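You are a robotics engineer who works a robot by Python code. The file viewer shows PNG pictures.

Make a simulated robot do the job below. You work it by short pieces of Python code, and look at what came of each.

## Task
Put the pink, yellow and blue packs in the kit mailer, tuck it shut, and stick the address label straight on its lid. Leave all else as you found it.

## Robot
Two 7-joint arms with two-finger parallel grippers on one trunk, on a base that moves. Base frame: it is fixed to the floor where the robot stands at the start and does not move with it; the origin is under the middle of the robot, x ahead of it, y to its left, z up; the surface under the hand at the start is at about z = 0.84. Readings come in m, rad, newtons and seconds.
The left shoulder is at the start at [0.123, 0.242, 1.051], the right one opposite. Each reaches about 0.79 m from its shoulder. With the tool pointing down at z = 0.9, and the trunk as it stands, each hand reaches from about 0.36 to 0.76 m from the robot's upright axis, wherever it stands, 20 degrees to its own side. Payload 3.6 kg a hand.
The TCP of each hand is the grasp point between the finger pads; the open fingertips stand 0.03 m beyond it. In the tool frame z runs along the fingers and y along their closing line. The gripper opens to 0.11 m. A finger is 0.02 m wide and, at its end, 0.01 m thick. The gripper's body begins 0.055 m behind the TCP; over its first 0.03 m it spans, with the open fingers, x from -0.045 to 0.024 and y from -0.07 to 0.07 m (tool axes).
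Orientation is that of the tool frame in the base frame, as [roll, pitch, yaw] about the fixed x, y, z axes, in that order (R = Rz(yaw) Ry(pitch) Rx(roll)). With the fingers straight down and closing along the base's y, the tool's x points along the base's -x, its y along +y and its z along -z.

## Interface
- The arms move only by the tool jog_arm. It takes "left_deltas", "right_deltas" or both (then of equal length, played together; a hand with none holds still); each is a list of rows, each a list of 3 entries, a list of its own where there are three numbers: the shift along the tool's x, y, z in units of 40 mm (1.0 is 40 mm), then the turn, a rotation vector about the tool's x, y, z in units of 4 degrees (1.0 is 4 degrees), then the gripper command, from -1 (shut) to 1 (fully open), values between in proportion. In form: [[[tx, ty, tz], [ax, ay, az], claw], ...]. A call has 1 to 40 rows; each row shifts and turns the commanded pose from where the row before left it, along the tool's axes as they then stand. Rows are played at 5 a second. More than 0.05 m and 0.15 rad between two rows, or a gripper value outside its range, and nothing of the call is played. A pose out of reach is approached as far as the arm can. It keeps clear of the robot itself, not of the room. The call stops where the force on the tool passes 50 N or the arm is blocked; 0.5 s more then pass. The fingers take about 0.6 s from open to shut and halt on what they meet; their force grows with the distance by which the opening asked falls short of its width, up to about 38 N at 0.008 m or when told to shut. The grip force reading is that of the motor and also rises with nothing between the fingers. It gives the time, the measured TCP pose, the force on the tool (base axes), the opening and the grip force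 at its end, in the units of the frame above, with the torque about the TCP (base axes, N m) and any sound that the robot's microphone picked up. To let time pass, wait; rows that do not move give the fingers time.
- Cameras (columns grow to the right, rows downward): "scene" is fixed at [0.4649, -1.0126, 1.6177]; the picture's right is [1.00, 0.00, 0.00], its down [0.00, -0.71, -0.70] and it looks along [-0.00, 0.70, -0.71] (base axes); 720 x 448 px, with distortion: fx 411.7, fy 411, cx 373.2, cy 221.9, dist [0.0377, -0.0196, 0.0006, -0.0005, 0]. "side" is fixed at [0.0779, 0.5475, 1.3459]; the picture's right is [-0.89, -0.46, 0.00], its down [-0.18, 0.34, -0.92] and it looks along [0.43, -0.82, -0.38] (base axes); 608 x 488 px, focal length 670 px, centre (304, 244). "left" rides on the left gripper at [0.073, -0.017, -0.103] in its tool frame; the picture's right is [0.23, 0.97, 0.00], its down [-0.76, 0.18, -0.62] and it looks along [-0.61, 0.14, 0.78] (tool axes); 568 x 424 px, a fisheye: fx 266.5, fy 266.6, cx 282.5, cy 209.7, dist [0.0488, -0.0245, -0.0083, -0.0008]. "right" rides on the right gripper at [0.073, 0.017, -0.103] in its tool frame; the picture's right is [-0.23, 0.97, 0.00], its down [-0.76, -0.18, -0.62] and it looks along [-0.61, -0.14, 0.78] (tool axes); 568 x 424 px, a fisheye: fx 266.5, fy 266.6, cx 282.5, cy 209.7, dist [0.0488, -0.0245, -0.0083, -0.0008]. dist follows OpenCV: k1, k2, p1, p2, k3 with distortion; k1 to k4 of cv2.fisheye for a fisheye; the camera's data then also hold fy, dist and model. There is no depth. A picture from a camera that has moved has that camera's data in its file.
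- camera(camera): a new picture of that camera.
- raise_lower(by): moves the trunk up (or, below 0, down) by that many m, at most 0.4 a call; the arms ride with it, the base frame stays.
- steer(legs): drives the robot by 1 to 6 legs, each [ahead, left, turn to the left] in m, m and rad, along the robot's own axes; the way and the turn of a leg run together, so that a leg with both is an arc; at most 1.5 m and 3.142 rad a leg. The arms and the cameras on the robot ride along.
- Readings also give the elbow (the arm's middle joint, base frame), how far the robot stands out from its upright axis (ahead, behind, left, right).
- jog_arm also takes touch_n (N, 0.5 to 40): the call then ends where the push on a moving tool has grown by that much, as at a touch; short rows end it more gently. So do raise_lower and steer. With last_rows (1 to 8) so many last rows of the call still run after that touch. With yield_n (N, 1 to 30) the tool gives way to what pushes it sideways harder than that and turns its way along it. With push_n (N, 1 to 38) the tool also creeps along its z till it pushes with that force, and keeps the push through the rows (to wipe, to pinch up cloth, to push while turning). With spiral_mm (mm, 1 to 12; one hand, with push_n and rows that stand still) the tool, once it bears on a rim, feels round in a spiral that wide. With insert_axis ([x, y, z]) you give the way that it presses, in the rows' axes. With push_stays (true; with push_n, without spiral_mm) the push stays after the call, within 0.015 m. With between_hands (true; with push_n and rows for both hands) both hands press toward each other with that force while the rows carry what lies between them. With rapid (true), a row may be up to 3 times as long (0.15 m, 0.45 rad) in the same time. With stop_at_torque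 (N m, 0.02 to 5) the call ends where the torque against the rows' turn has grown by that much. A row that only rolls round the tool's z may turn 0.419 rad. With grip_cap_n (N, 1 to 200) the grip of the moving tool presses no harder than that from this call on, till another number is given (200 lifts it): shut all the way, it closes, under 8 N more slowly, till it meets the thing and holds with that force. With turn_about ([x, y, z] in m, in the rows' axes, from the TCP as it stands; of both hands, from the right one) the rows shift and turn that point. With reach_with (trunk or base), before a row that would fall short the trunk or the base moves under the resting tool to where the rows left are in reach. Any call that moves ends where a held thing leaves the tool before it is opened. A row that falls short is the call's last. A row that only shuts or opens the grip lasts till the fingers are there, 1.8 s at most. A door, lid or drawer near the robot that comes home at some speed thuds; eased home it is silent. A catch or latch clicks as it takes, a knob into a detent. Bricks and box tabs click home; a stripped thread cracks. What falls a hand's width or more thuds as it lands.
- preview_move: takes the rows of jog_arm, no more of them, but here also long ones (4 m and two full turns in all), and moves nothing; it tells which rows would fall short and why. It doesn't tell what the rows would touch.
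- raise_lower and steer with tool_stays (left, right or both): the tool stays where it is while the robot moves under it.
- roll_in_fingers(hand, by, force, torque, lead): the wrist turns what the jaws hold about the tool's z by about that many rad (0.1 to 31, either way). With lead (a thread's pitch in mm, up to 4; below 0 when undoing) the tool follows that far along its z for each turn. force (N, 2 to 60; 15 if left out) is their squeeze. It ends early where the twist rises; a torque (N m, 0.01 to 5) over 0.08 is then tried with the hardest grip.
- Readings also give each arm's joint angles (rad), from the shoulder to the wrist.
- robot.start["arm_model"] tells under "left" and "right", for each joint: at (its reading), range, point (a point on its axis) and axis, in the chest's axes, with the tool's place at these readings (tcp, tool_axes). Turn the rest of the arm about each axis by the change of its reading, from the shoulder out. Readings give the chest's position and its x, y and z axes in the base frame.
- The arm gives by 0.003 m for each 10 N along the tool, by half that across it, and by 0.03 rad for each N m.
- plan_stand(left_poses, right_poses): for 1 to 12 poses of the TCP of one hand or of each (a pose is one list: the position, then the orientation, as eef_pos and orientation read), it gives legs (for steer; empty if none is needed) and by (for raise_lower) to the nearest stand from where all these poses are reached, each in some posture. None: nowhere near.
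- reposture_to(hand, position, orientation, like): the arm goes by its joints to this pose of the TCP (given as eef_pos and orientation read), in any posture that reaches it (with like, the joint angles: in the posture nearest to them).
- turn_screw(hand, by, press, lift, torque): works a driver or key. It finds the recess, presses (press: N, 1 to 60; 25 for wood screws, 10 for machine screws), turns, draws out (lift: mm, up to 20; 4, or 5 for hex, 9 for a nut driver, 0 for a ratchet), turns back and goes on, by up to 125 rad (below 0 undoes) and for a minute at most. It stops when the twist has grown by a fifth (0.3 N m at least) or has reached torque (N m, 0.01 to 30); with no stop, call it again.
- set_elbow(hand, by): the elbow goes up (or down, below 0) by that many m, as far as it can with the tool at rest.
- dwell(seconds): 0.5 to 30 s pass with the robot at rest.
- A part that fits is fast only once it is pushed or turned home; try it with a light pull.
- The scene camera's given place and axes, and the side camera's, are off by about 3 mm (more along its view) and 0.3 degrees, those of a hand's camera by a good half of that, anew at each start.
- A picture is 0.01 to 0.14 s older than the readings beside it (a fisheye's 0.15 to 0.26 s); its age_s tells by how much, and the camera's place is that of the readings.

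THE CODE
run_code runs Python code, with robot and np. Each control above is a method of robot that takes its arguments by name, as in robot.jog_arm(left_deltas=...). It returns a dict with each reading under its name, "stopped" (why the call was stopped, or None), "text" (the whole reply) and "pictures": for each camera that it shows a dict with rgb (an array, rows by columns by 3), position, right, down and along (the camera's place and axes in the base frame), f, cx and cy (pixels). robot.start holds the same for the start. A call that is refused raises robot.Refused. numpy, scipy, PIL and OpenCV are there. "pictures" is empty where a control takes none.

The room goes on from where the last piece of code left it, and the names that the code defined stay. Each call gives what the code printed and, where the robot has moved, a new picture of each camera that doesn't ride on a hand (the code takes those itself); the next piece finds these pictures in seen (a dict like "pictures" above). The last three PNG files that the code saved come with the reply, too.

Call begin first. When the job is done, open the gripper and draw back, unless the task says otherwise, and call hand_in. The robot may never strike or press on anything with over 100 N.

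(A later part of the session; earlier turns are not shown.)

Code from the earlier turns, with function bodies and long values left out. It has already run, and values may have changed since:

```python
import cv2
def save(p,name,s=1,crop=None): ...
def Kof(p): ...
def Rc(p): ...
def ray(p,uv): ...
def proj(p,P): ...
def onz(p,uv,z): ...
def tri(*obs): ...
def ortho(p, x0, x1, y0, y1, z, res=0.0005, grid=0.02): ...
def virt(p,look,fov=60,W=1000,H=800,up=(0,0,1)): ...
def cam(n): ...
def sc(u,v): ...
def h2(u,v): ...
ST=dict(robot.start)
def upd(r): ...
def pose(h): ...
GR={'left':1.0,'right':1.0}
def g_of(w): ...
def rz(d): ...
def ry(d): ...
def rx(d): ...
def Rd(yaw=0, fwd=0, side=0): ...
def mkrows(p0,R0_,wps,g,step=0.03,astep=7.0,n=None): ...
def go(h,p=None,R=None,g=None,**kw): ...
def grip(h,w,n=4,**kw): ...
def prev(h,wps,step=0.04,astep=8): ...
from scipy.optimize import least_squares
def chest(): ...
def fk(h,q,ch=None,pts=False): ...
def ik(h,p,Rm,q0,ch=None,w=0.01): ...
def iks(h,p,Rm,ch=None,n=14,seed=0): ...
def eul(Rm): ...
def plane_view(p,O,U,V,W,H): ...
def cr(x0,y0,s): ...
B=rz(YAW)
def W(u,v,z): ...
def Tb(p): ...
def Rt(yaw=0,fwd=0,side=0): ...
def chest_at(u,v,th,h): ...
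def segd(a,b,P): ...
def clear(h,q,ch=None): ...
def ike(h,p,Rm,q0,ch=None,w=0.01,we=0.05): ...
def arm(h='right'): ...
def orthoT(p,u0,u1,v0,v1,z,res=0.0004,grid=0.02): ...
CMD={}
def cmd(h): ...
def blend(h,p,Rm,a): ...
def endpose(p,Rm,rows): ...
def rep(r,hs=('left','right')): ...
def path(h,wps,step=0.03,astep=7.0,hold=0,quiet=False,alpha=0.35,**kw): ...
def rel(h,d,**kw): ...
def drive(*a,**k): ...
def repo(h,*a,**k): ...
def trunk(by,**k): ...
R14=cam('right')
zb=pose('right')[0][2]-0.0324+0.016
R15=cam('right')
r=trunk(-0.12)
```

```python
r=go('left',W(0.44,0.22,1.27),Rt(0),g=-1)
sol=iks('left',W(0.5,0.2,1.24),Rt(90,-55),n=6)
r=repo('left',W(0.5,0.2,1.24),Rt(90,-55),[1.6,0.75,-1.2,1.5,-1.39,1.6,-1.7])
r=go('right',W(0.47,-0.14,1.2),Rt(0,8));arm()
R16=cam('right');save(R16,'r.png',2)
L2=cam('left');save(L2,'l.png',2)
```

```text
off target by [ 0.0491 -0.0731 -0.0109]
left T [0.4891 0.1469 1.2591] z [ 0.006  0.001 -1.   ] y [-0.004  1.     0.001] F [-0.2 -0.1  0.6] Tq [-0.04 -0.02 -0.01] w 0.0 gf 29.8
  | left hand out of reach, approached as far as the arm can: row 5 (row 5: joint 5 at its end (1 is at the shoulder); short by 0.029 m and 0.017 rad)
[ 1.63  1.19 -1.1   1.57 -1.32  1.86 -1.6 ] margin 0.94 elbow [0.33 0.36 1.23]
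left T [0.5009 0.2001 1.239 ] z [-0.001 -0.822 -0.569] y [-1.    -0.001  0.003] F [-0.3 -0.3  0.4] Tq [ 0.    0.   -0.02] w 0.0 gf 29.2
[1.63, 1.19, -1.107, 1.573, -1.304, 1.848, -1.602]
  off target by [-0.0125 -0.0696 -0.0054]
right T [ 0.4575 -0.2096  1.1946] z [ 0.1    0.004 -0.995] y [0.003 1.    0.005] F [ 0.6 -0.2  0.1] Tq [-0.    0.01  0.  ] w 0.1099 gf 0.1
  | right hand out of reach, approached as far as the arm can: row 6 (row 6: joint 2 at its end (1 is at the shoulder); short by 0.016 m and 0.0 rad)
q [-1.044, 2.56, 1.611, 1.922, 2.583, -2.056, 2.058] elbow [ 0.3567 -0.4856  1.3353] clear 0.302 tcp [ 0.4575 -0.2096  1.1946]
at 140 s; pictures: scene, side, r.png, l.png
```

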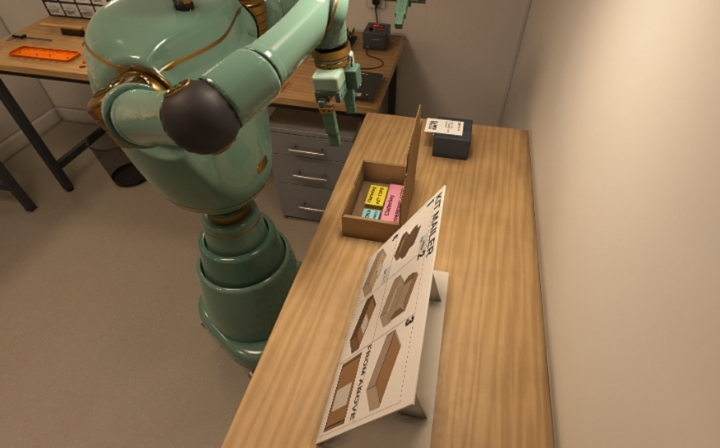

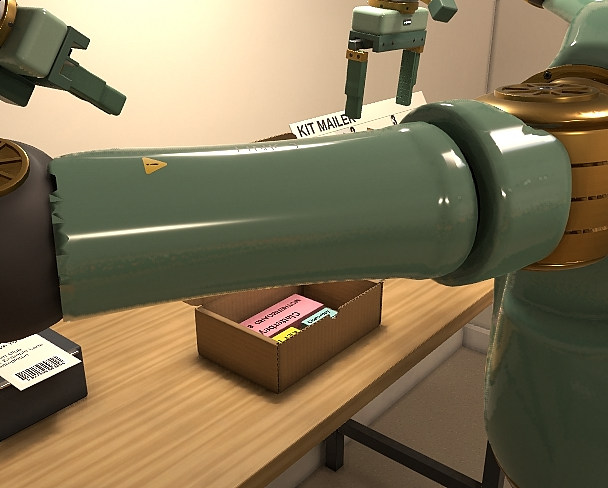

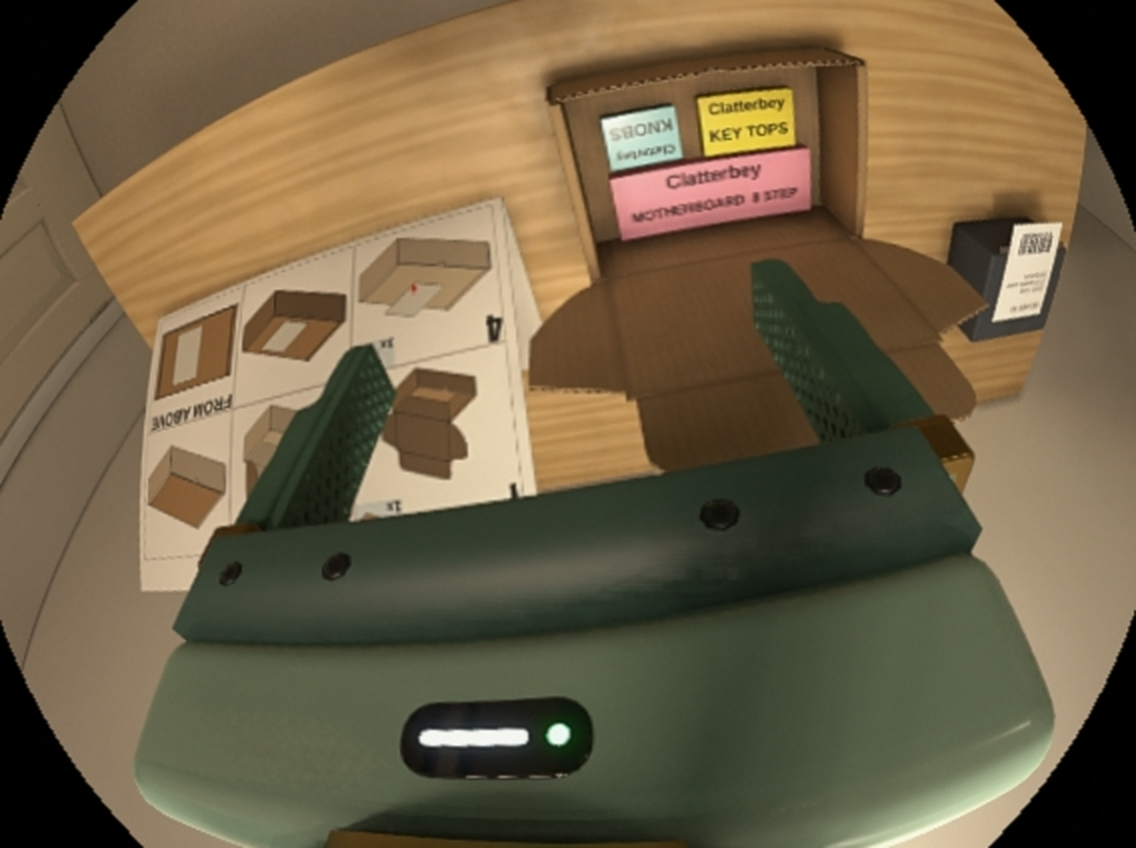

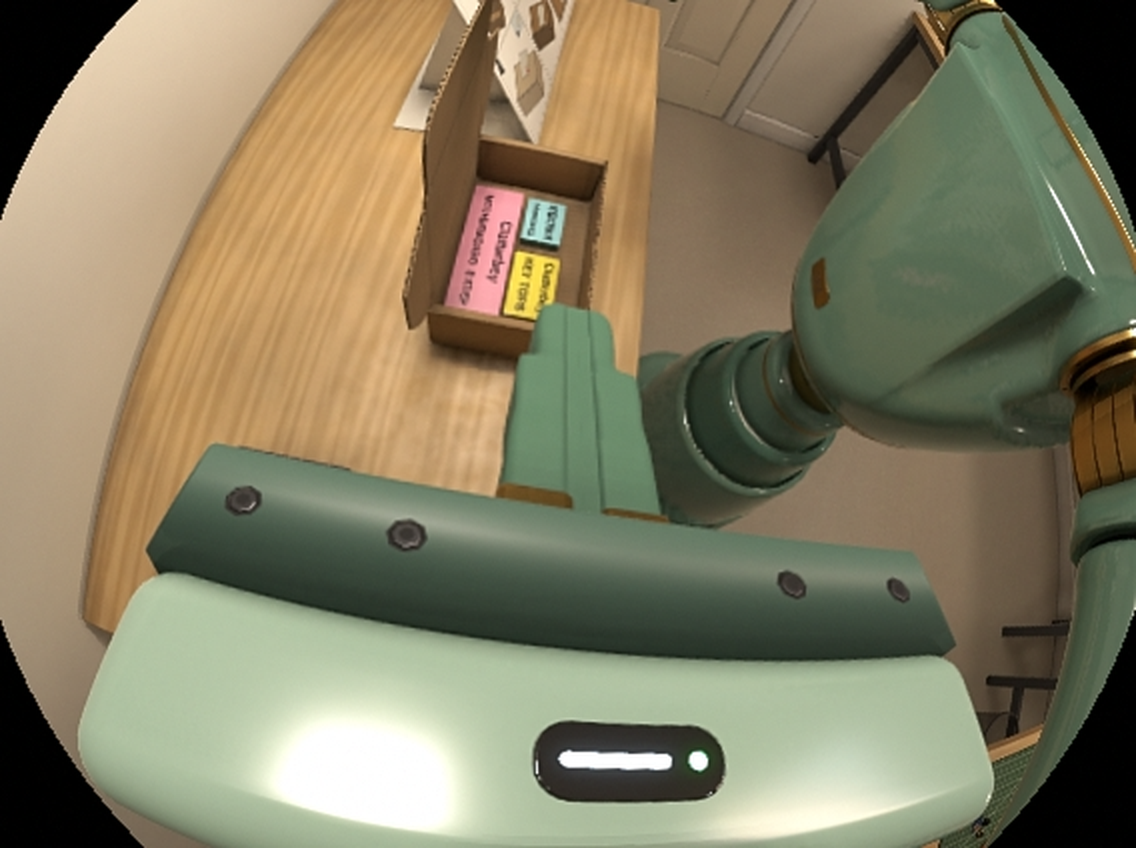

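```python
sol=iks('right',W(0.43,-0.22,1.22),Rt(0,10),n=10)
r=repo('right',W(0.40,-0.25,1.25),Rt(0,10),[2.2,0.9,-1.6,1.9,2.5,-2.2,1.9])
r=go('right',W(0.44,-0.17,1.19),Rt(0,12));arm()
def tipgo(h,t,Rm=None,off=0.03,**kw):
    Rm=cmd(h)[1] if Rm is None else Rm
    return go(h,W(*t)-Rm[:,2]*off,Rm,**kw)
def tippath(h,ts,Rm,off=0.03,**kw):
    return path(h,[(W(*t)-Rm[:,2]*off,Rm) for t in ts],**kw)
def tip(h): p,Rm=pose(h);return Tb(p+0.03*Rm[:,2])
RL=Rt(90,-55)
r=tippath('left',[(0.6,0.16,1.12),(0.628,0.10,1.02)],RL,grip_cap_n=10);arm('left')
R17=cam('right');save(R17,'r.png',2)
L3=cam('left');save(L3,'l.png',2)
```

```text
[ 2.3   0.63 -1.64  2.03 -1.8   1.93 -2.38] margin 0.48 elbow [ 0.21 -0.55  1.38]
[ 2.3   0.63 -1.65  2.03  2.6  -1.93  2.01] margin 0.26 elbow [ 0.21 -0.55  1.38]
[-0.64  2.54  1.27  2.03  2.6  -1.71  1.83] margin 0.02 elbow [ 0.18 -0.54  1.42]
[-0.63  2.55  1.25  2.03 -1.58  1.7  -2.35] margin 0.02 elbow [ 0.18 -0.54  1.42]
Traceback (most recent call last):
  File "code30", line 3, in <module>
    r=repo('right',W(0.40,-0.25,1.25),Rt(0,10),[2.2,0.9,-1.6,1.9,2.5,-2.2,1.9])
  File "code16", line 38, in repo
    CMD.pop(h,None);return _repo(h,*a,**k)
                           ~~~~~^^^^^^^^^^
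  File "code7", line 5, in repo
    r=upd(robot.reposture_to(hand=h,position=list(map(float,p)),orientation=eul(Rm),**kw));rep(r,(h,));print(ST[h+'_joint angles']);return r
          ~~~~~~~~~~~~~~~~~~^^^^^^^^^^^^^^^^^^^^^^^^^^^^^^^^^^^^^^^^^^^^^^^^^^^^^^^^^^^^^
Refused: it found no way there; nothing moved
at 140 s; pictures: scene, side
```

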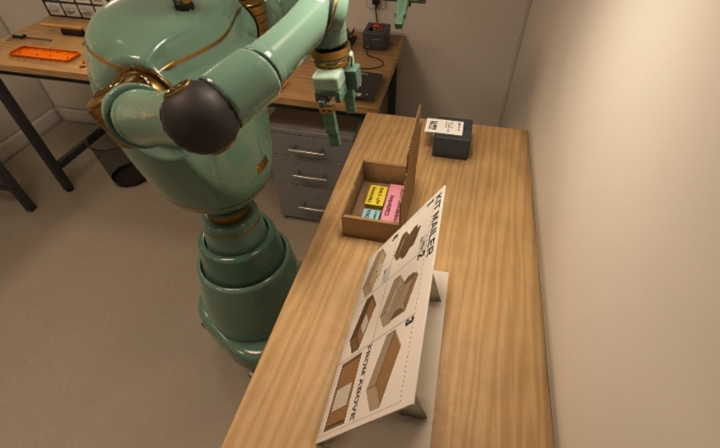

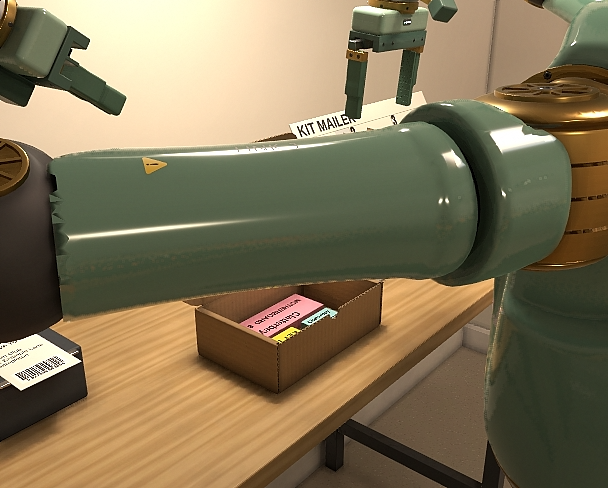

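```python
r=go('right',W(0.40,-0.56,1.24),Rt(20,10));arm()
try:
    r=repo('right',W(0.42,-0.45,1.25),Rt(20,10),[2.0,1.05,-1.4,1.9,2.5,-2.1,1.5])
except robot.Refused as e: print(e)
arm()
```

```text
right T [ 0.397  -0.5606  1.2402] z [ 0.161  0.063 -0.985] y [-0.343  0.939  0.004] F [ 0.2 -1.7  0.2] Tq [ 0.01 -0.04  0.04] w 0.1099 gf 0.0
q [-0.237, 1.665, 0.974, 1.854, 2.88, -2.557, 1.1] elbow [ 0.1344 -0.6442  1.2671] clear 0.447 tcp [ 0.397  -0.5606  1.2402]
right T [ 0.4192 -0.4504  1.2485] z [ 0.165  0.057 -0.985] y [-0.341  0.94  -0.003] F [ 0.7 -0.9 -0.6] Tq [-0.01 -0.02  0.02] w 0.1099 gf 0.2
[-0.733, 1.876, 1.492, 1.977, 2.859, -2.389, 1.333]
q [-0.733, 1.876, 1.492, 1.977, 2.859, -2.389, 1.333] elbow [ 0.1953 -0.6267  1.2974] clear 0.439 tcp [ 0.4192 -0.4504  1.2485]
at 148 s; pictures: scene, side
```

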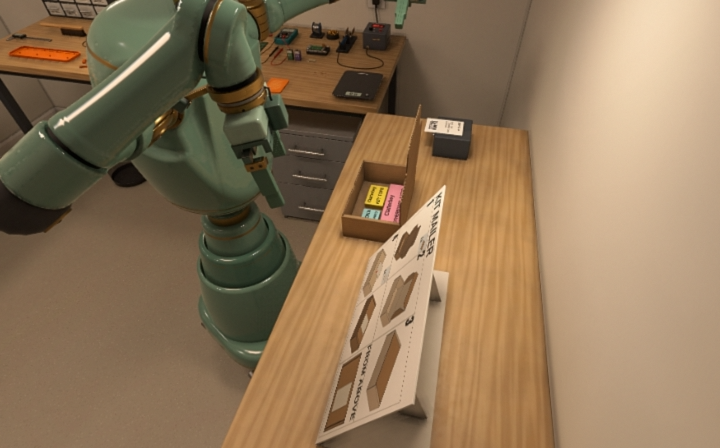

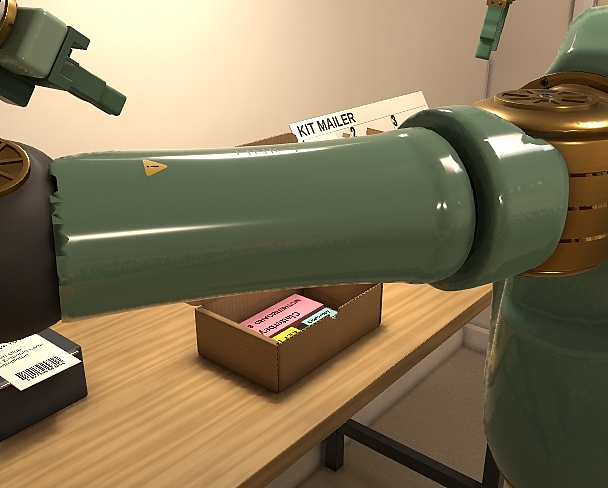

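```python
r=path('right',[(W(0.38,-0.56,1.2),Rt(30,20)),(W(0.38,-0.52,1.0),Rt(30,20))]);arm()
r=upd(robot.set_elbow(hand='right',by=-0.12));rep(r,('right',));arm();CMD.pop('right',None)
r=path('right',[(W(0.38,-0.3,1.0),Rt(20,20))]);arm()
```

```text
right T [ 0.3794 -0.5203  1.0024] z [ 0.294  0.172 -0.94 ] y [-0.501  0.865  0.001] F [0.2 0.2 0.5] Tq [-0.01 -0.02 -0.03] w 0.1099 gf 0.0
q [-0.716, 1.206, 0.859, 2.255, 1.915, -1.639, 0.36] elbow [ 0.0493 -0.6351  1.1438] clear 0.343 tcp [ 0.3794 -0.5203  1.0024]
right T [ 0.3799 -0.5204  1.0026] z [ 0.297  0.174 -0.939] y [-0.502  0.865  0.001] F [ 0.8 -0.2  0.1] Tq [-0.01  0.04  0.02] w 0.1099 gf 0.0
q [-0.119, 0.848, 0.604, 2.255, 2.096, -2.346, 0.62] elbow [ 0.0813 -0.5839  1.0265] clear 0.343 tcp [ 0.3799 -0.5204  1.0026]
  off target by [ 0.0036 -0.102  -0.0006]
right T [ 0.3836 -0.402   0.9994] z [ 0.3    0.148 -0.942] y [-0.421  0.907  0.008] F [-0.1  1.  -0.6] Tq [ 0.02 -0.02 -0.02] w 0.1099 gf 0.2
  | right hand out of reach, approached as far as the arm can: row 5 (row 5: joint 4 at its end (1 is at the shoulder); short by 0.019 m and 0.017 rad)
q [0.105, 0.949, 0.099, 2.508, 1.904, -2.227, 1.122] elbow [ 0.1324 -0.5926  1.041 ] clear 0.340 tcp [ 0.3836 -0.402   0.9994]
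at 154 s; pictures: scene, side
```

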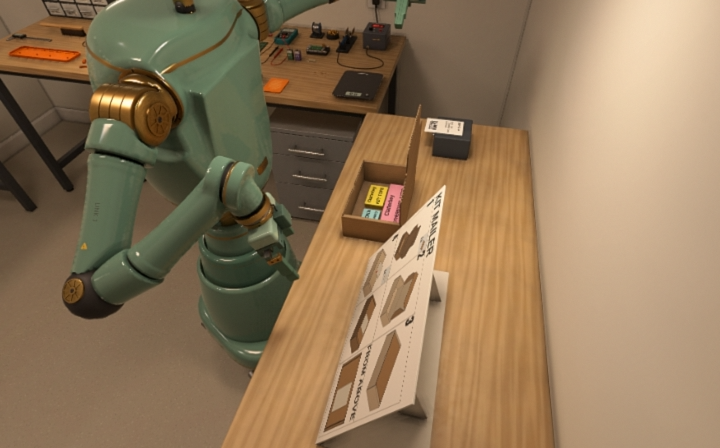

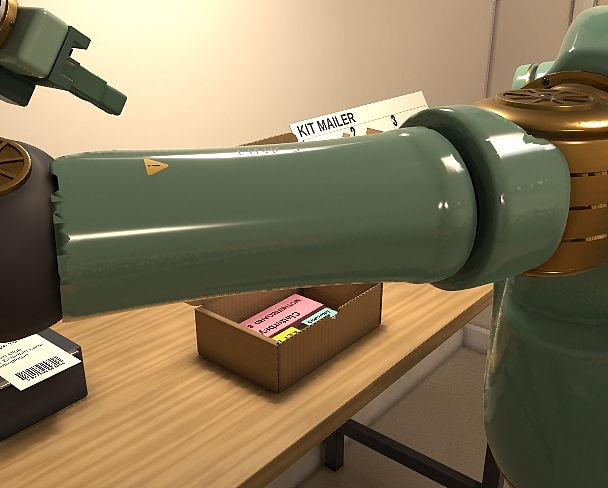

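```python
class Short(Exception): pass
_path=path
def path(h,wps,step=0.03,astep=7.0,check=True,**kw):
    if check:
        p,Rm=cmd(h);rows,g=mkrows(p,Rm,wps,GR[h],max(step,0.02),max(astep,6))
        if len(rows)>40: rows,g=mkrows(p,Rm,wps,GR[h],0.045,8.5)
        t=robot.preview_move(**{h+'_deltas':rows[:40]})['text']
        if 'short' in t and 'would fall short' in t: raise Short(t)
    return _path(h,wps,step,astep,**kw)
def tipgo(h,t,Rm=None,off=0.03,**kw):
    Rm=cmd(h)[1] if Rm is None else Rm
    return go(h,W(*t)-Rm[:,2]*off,Rm,**kw)
def tippath(h,ts,Rm,off=0.03,**kw):
    return path(h,[(W(*t)-Rm[:,2]*off,Rm) for t in ts],**kw)
def tip(h): p,Rm=pose(h);return Tb(p+0.03*Rm[:,2])
r=path('right',[(W(0.43,-0.35,1.03),Rt(10,10)),(W(0.45,-0.19,1.06),Rt(10,10)),(W(0.45,-0.17,1.17),Rt(10,12))]);arm()
RL=Rt(90,-55)
r=tippath('left',[(0.6,0.16,1.12),(0.628,0.10,1.02)],RL,grip_cap_n=10);arm('left')
R17=cam('right');save(R17,'r.png',2)
L3=cam('left');save(L3,'l.png',2)
```

```text
right T [ 0.4489 -0.1708  1.1715] z [ 0.206  0.028 -0.978] y [-0.166  0.986 -0.006] F [ 0.6 -0.1  0.2] Tq [-0.02  0.01 -0.02] w 0.1099 gf 0.1
q [1.794, 0.454, -1.227, 2.012, 2.487, -2.347, 2.255] elbow [ 0.3938 -0.453   1.2633] clear 0.282 tcp [ 0.4489 -0.1708  1.1715]
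left T [0.6284 0.1264 1.0388] z [ 0.002 -0.818 -0.575] y [-1.    -0.002  0.   ] F [ 1.1 -0.1  0.5] Tq [0.01 0.02 0.01] w 0.0 gf 30.2
q [1.375, 0.75, -1.229, 1.08, -1.365, 1.585, -1.864] elbow [0.3425 0.3363 1.1562] clear 0.247 tcp [0.6284 0.1264 1.0388]
at 159 s; pictures: scene, side, r.png, l.png
```

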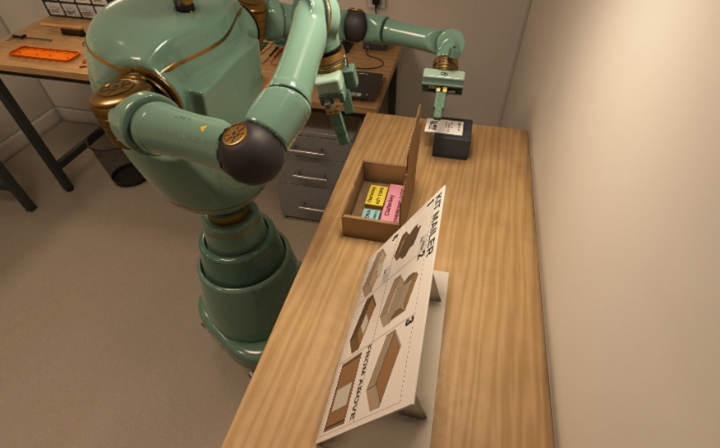

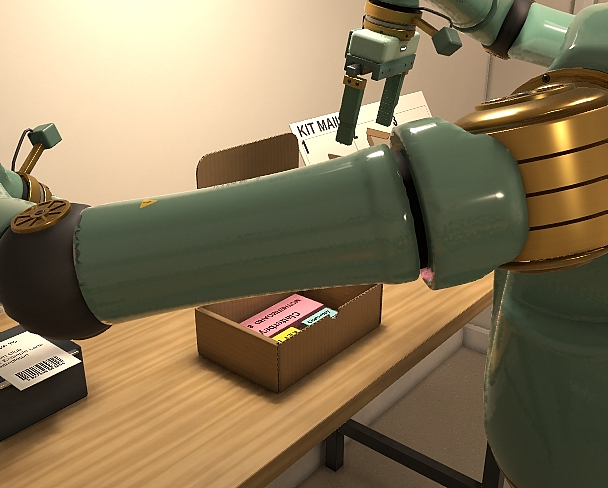

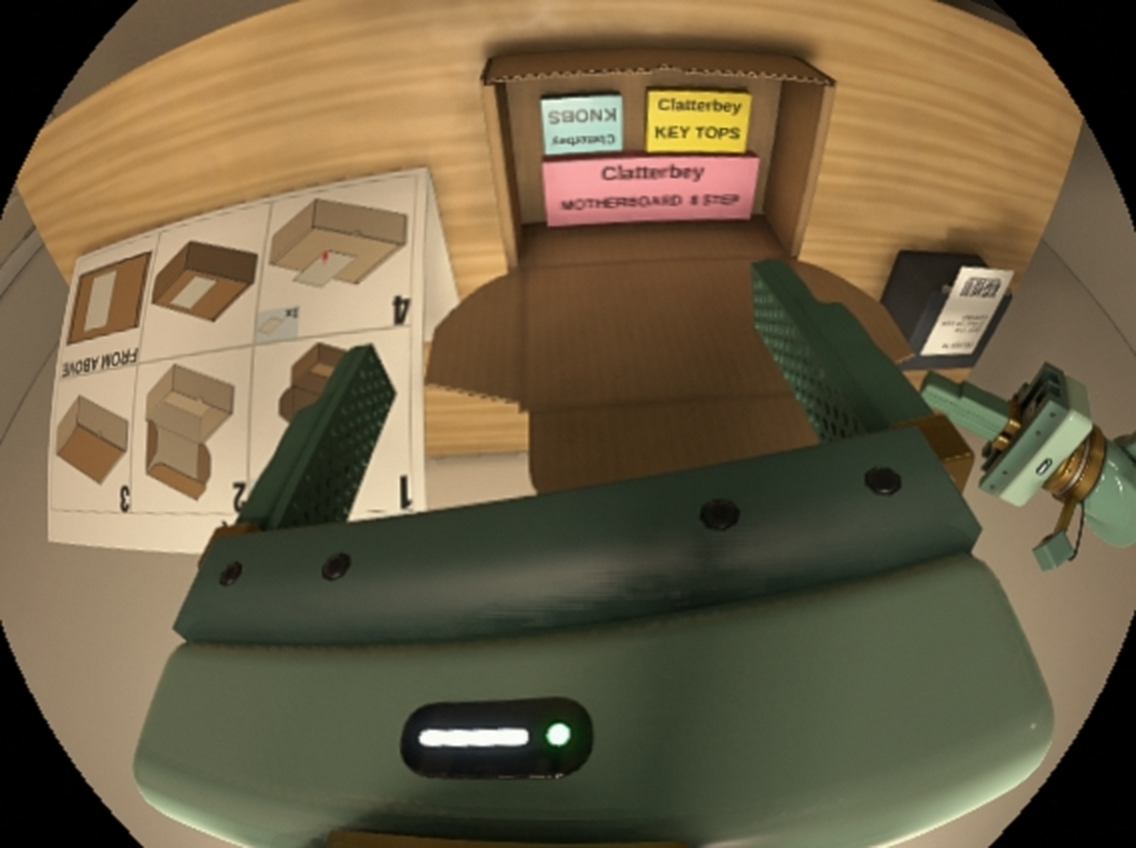

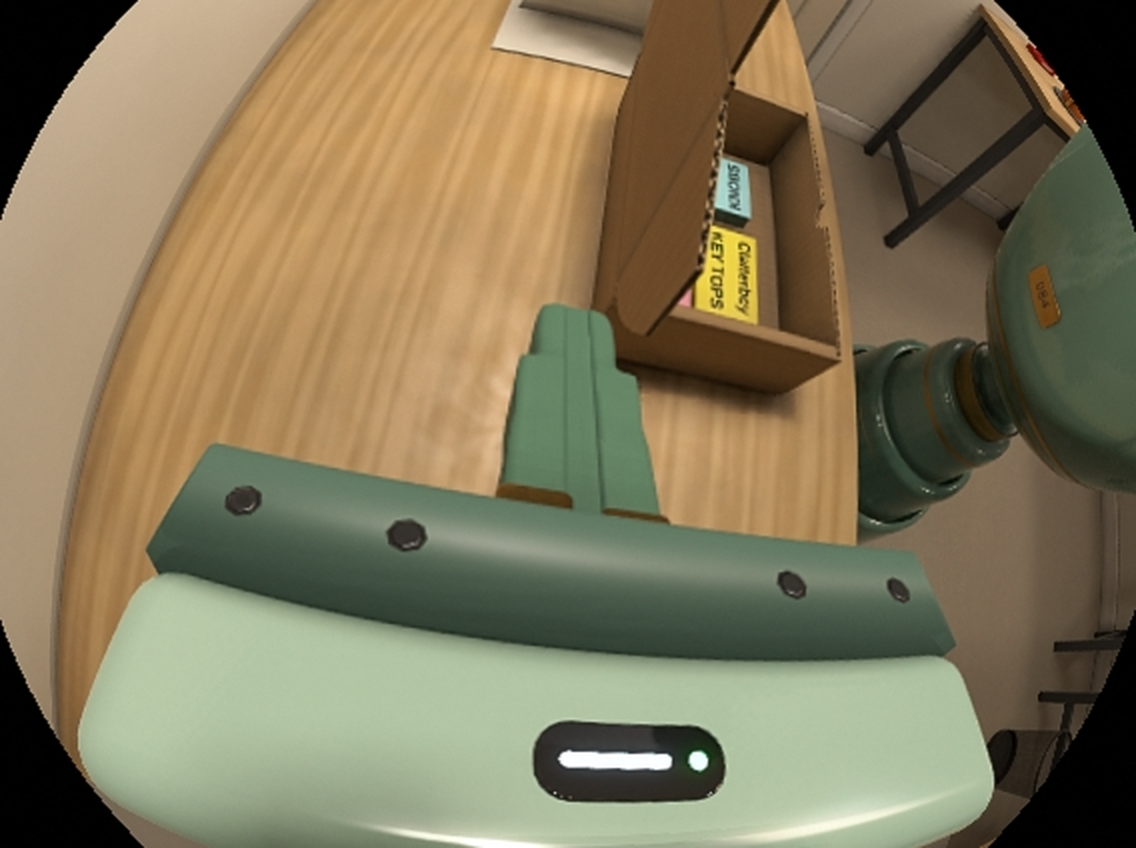

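```python
r=tippath('left',[(0.615,0.07,0.99),(0.615,0.054,0.985)],RL,step=0.015)
r=tippath('left',[(0.6,0.055,0.985),(0.579,0.052,0.985),(0.562,0.037,0.985)],RL,step=0.005,hold=3)
R18=cam('right');save(R18,'r.png',2)
L4=cam('left');save(L4,'l.png',2)
```

```text
left T [0.6161 0.0798 1.0028] z [ 0.003 -0.817 -0.577] y [-1.    -0.003 -0.   ] F [ 0.5 -0.8 -0.3] Tq [-0.02 -0.01  0.  ] w 0.0 gf 29.2
left T [0.5624 0.0624 1.0017] z [ 0.005 -0.816 -0.578] y [-1.    -0.005 -0.001] F [-0.6  0.3 -0.3] Tq [-0.    0.02 -0.03] w 0.0 gf 29.2
  | left_mean force: [0.26, 0.08, 0.36]
  | right_mean force: [0.03, 0.17, -0.1]
at 164 s; pictures: scene, side, r.png, l.png
```

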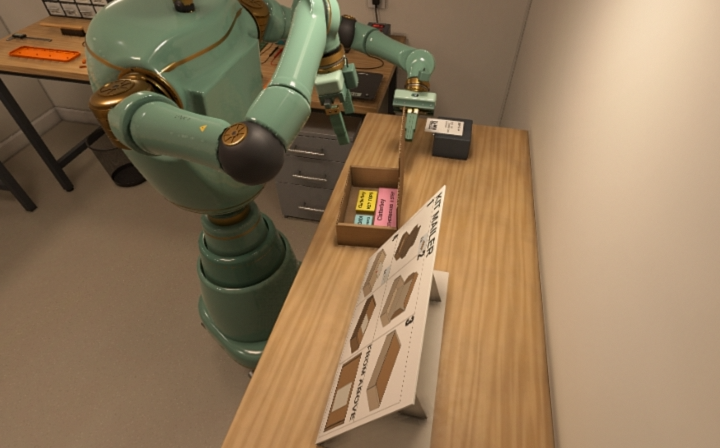

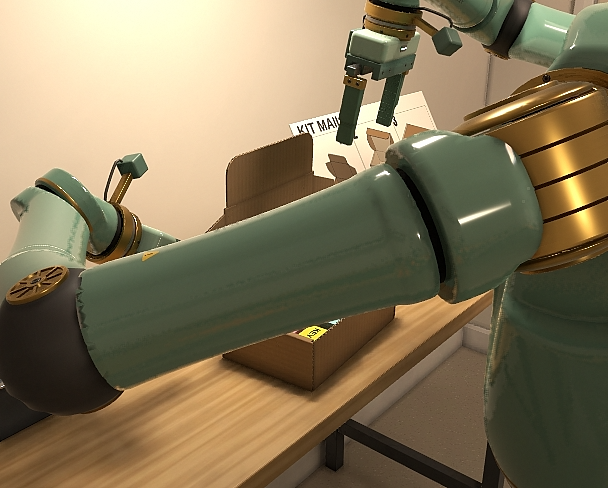

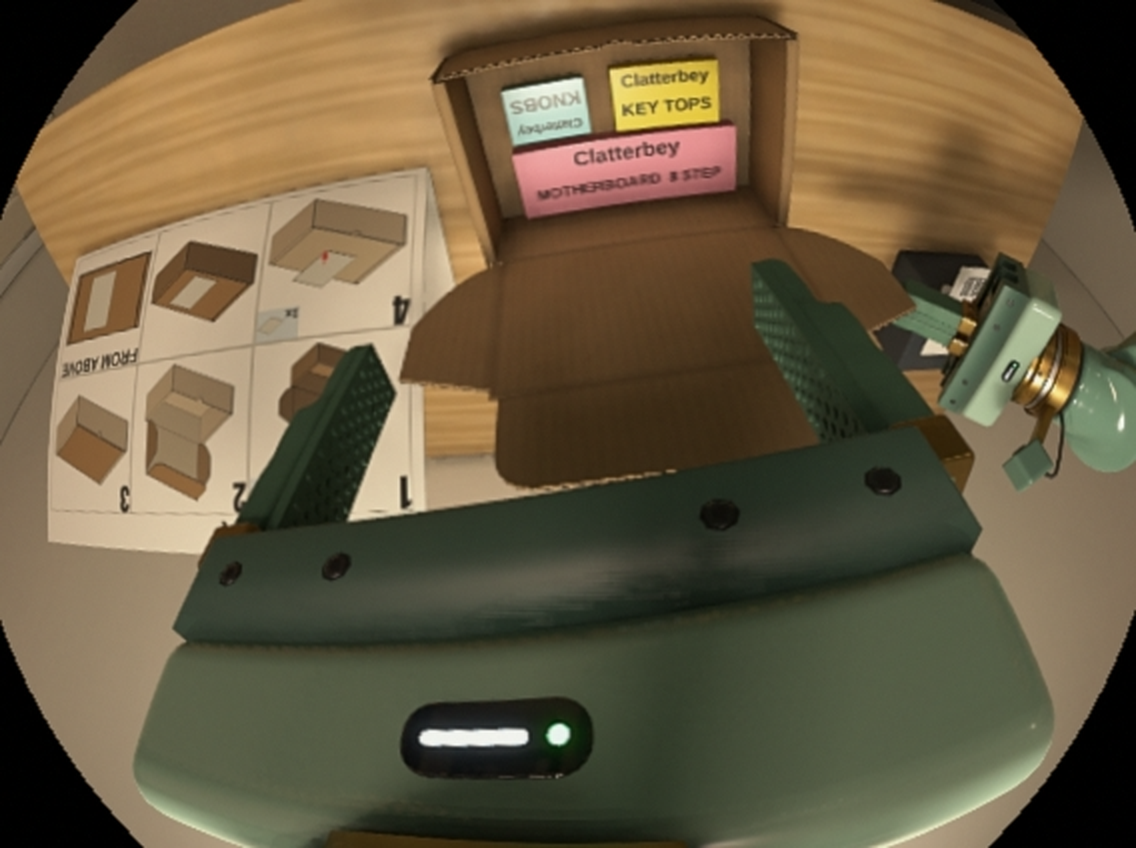

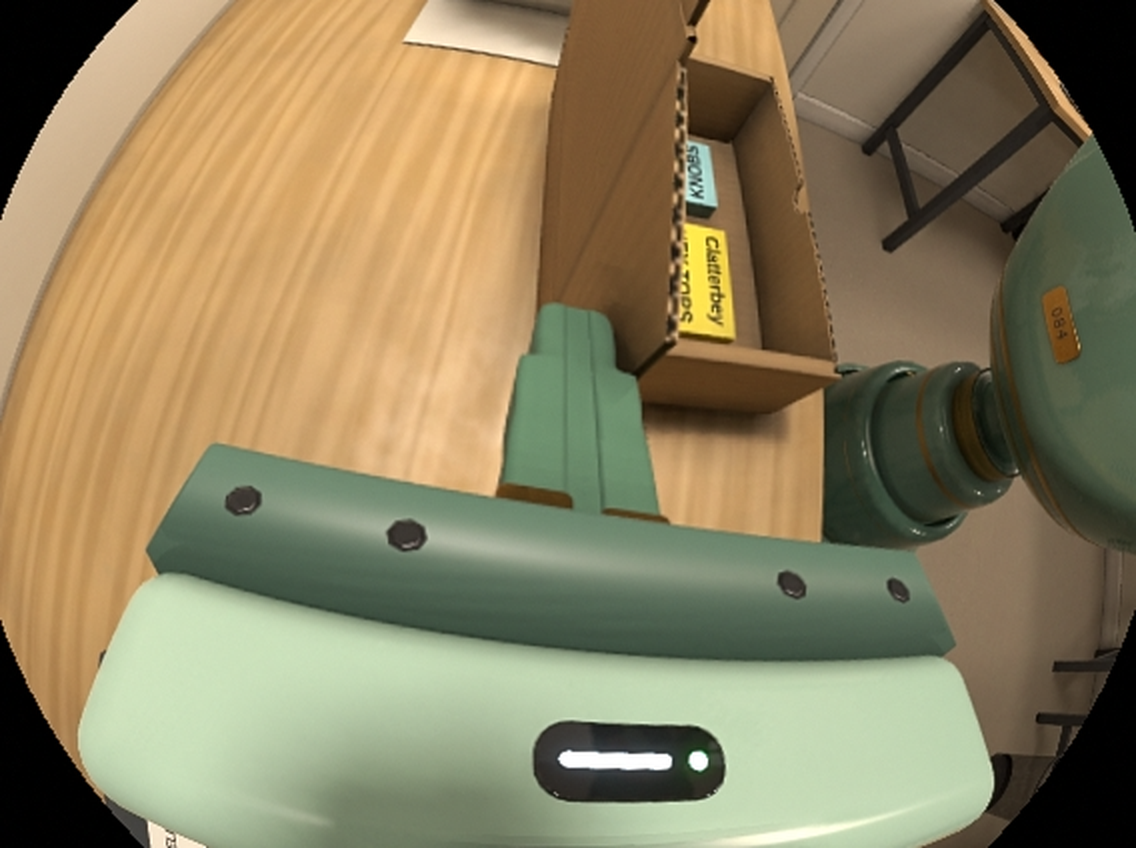

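```python
r=tippath('left',[(0.575,0.06,0.99),(0.59,0.11,1.02)],RL,step=0.015)
R19=cam('right');L5=cam('left')
save(orthoT(R19,0.36,0.64,-0.3,0.08,0.911,res=0.0004),'o.png')
save(R19,'r.png',2);save(L5,'l.png',2)
```

```text
left T [0.5902 0.1344 1.0364] z [-0.001 -0.818 -0.575] y [-1.     0.002 -0.001] F [0.7 0.1 0.3] Tq [ 0.02 -0.02 -0.01] w 0.0 gf 29.3
at 166 s; pictures: scene, side, o.png, r.png, l.png
```

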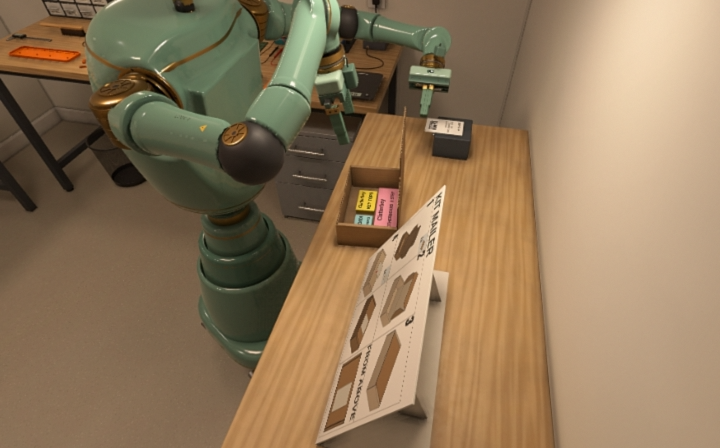

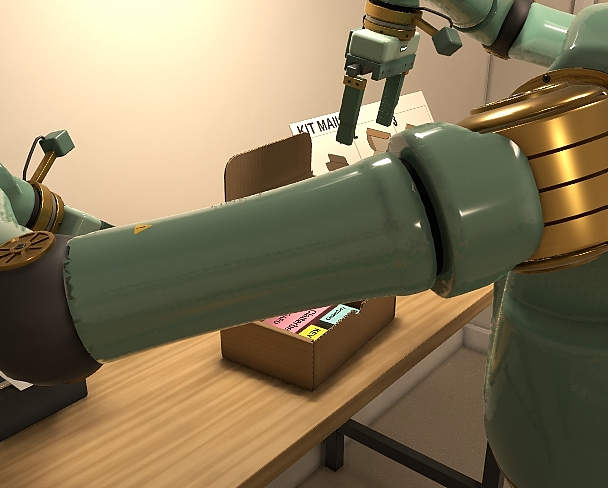

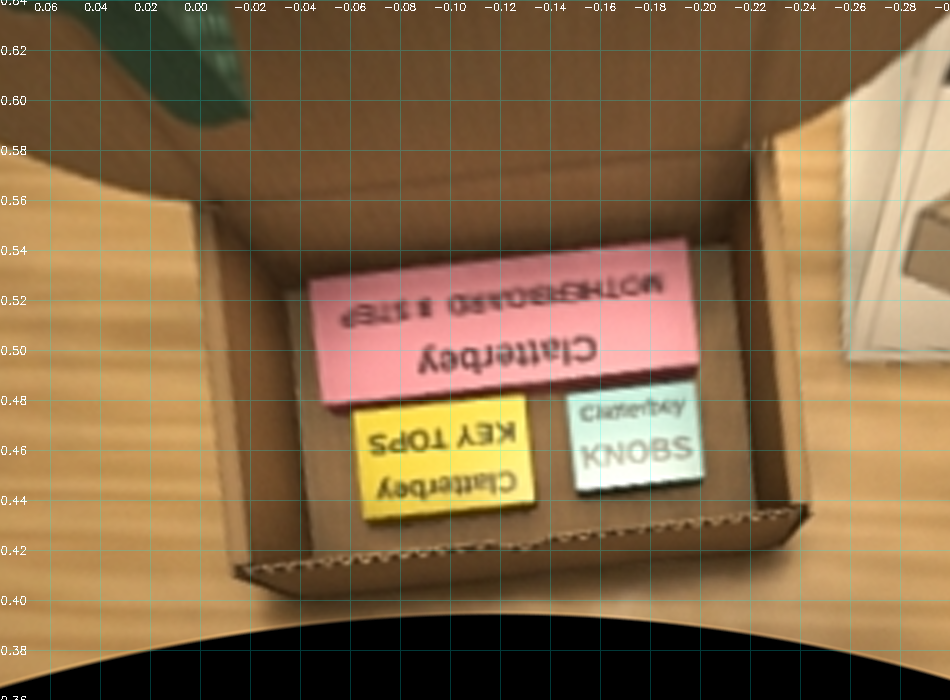

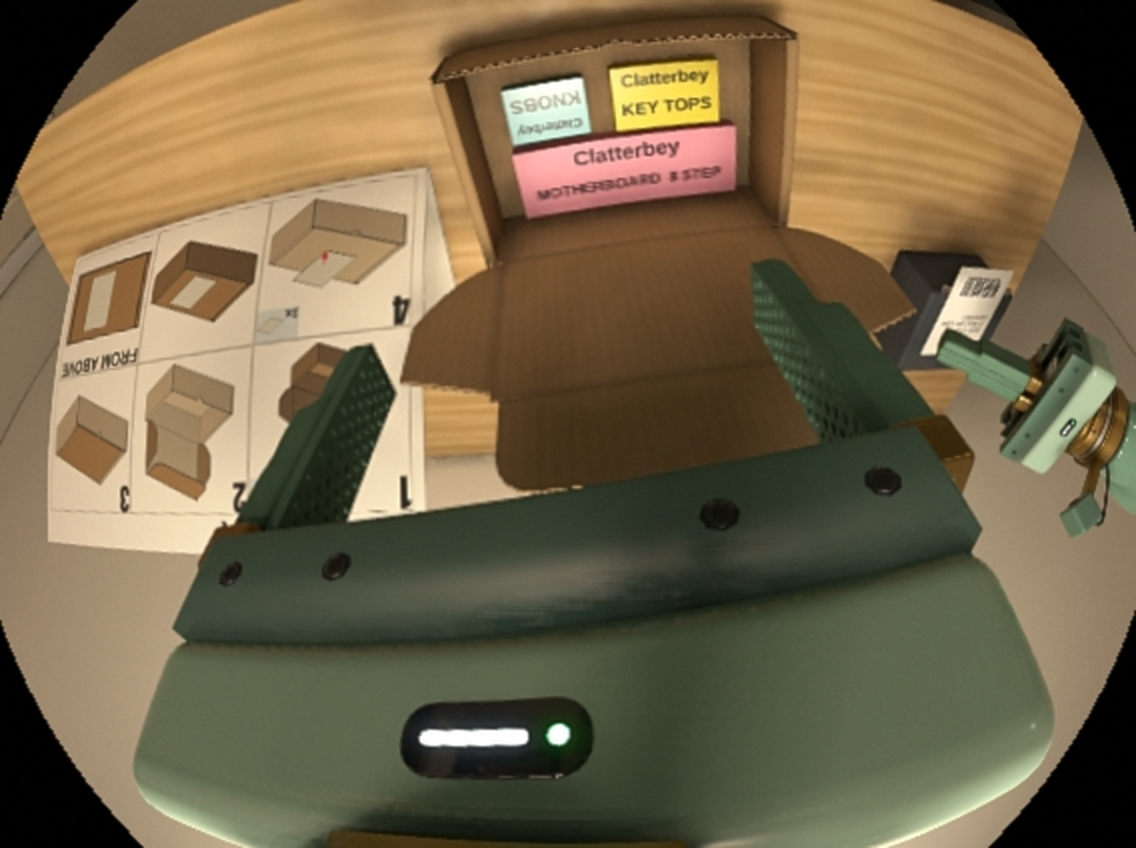

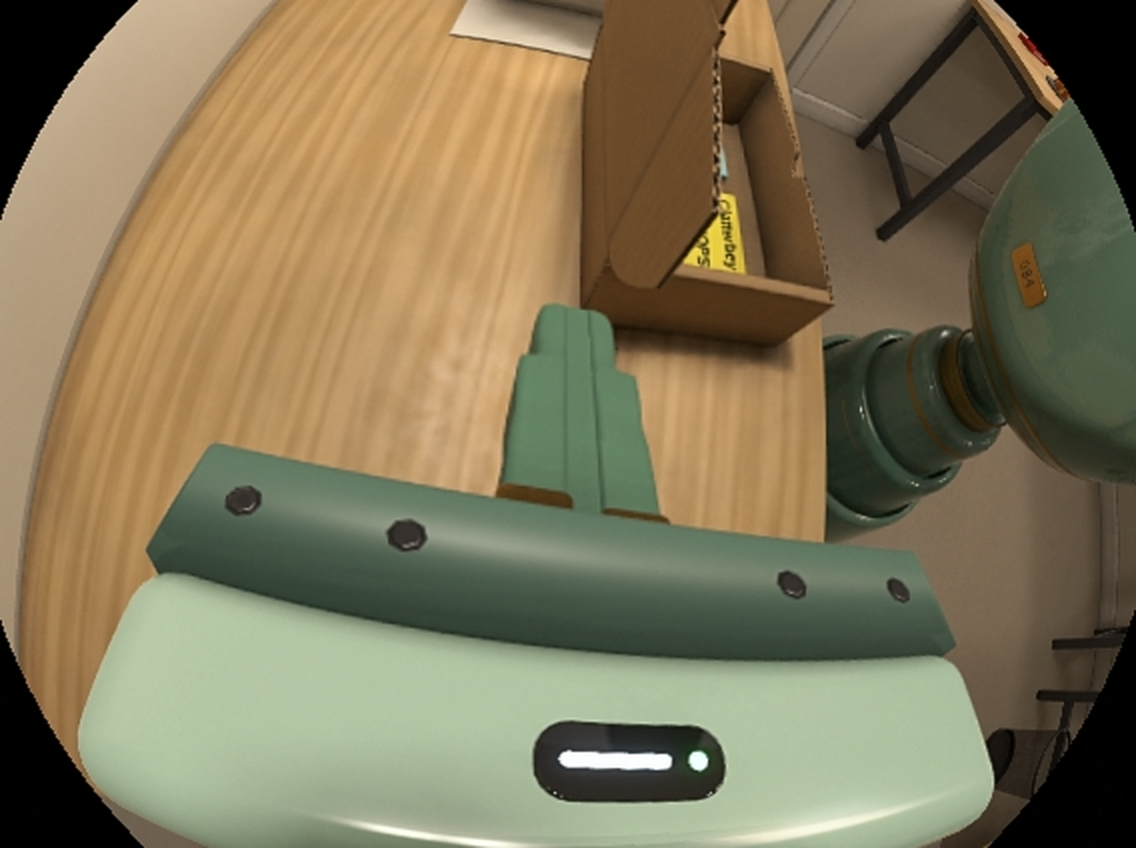

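```python
DIM=dict(w=0.2325,d=0.150,h=0.0705,L=0.146,lw=0.207,fl=0.066,fw=0.2,wd=0.061,t=0.009)
BX=dict(u=0.497,v=-0.121,yaw=6.3,lid=87,flap=0,wl=0,wr=0)
def bframe(b): return np.array([b['u'],b['v'],0.84]),rz(b['yaw'])
def bpt(b,x,y,z):
    o,Rb=bframe(b);return o+Rb@np.array([x,y,z])
def model(b,D=None):
    D=D or DIM;w,d,h,L,lw,fl,fw,wd,t=[D[k] for k in('w','d','h','L','lw','fl','fw','wd','t')]
    P={}
    for n,x in(('F',-d/2),('B',d/2)):
        for m,y in(('L',w/2),('R',-w/2)):
            P[n+m+'t']=np.array([x,y,h]);P[n+m+'b']=np.array([x,y,0]);P[n+m+'i']=np.array([x,y-np.sign(y)*t,h])
    a=np.radians(b['lid']);H=np.array([d/2-0.0015,0,h]);e=np.array([-np.cos(a),0,np.sin(a)]);n=np.array([-np.sin(a),0,-np.cos(a)]);Y=np.array([0,1.,0])
    f=np.radians(b['flap']);ef=e*np.cos(f)+n*np.sin(f)
    for m,s,wa in(('L',1,b['wl']),('R',-1,b['wr'])):
        P['h'+m]=H+s*lw/2*Y;P['lid'+m]=H+e*L+s*lw/2*Y
        P['f0'+m]=H+e*L+s*fw/2*Y;P['f1'+m]=H+e*L+ef*(fl-0.015)+s*fw/2*Y;P['f2'+m]=H+e*L+ef*fl+s*(fw/2-0.015)*Y
        wa=np.radians(wa);ew=s*Y*np.cos(wa)+n*np.sin(wa)
        for i,(ss,dd) in enumerate([(0.139,0),(0.117,1),(0.062,1),(0.035,0.82),(0.015,0.5),(0.003,0.1)]): P['w%d'%i+m]=P['h'+m]+e*ss+ew*dd*wd
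    P['fc']=H+e*L+ef*fl;P['lidc']=H+e*L;P['hc']=H
    o,Rb=bframe(b);return {k:o+Rb@x for k,x in P.items()}
EDG=[['FLt','FRt','BRt','BLt','FLt'],['FLb','FRb','BRb','BLb','FLb'],['FLt','FLb'],['FRt','FRb'],['BLt','BLb'],['BRt','BRb'],['FLi','BLi'],['FRi','BRi'],['hL','lidL','lidR','hR'],['f0L','f1L','f2L','f2R','f1R','f0R']]+[['w%d'%i+m for i in range(6)] for m in'LR']
def overlay(p,b=None,s=2,crop=None,extra=None):
    b=b or BX;P=model(b);im=np.asarray(p['rgb']).astype(np.uint8)
    x0,y0=0,0
    if crop: x0,y0=crop[:2];im=im[crop[1]:crop[3],crop[0]:crop[2]]
    im=cv2.resize(im,None,fx=s,fy=s,interpolation=cv2.INTER_CUBIC)
    for E in EDG:
        for a,c in zip(E[:-1],E[1:]):
            n=max(3,int(np.linalg.norm(P[a]-P[c])/0.006))
            uv=proj(p,np.linspace(P[a],P[c],n)@B.T)
            for u,v in uv:
                if abs(u)<2000 and abs(v)<2000: cv2.circle(im,(int(round((u-x0+.5)*s-.5)),int(round((v-y0+.5)*s-.5))),1,(0,255,255),-1)
    return im
def fit(obs,keys,b=None):
    b=dict(b or BX)
    def f(x):
        bb=dict(b);bb.update(zip(keys,x));P=model(bb)
        return np.concatenate([proj(p,B@P[k])-np.array(uv) for p,k,uv in obs])
    s=least_squares(f,[b[k] for k in keys],x_scale=[0.001 if k in'uv' else 1 for k in keys],loss='soft_l1',f_scale=1.5)
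    b.update({k:round(float(x),4) for k,x in zip(keys,s.x)});print(b,np.linalg.norm(s.fun.reshape(-1,2),axis=1).round(1));return b
BX=fit([(R19,'FRt',h2(432,78)),(R19,'FLt',h2(798,35)),(R19,'BLt',h2(789,228)),(R19,'BRt',h2(492,264)),(R19,'lidR',h2(496,401)),(R19,'w1R',h2(401,380)),(R19,'w1L',h2(916,310)),(L5,'FLt',h2(832,303)),(L5,'FLb',h2(779,346)),(L5,'w1L',h2(716,212)),(L5,'lidL',h2(722,33))],['u','v','yaw','lid','wl','wr'])
save(overlay(R19),'r.png');save(overlay(L5),'l.png');save(overlay(seen['scene'],s=5,crop=(320,90,460,260)),'s.png')
```

```text
{'u': 0.4965, 'v': -0.1173, 'yaw': 5.932, 'lid': 88.9045, 'flap': 0, 'wl': 1.8892, 'wr': 1.6687} [1.8 1.9 0.9 0.5 0.5 1.9 0.7 1.6 2.6 4.5 0.3]
at 166 s; pictures: r.png, l.png, s.png
```

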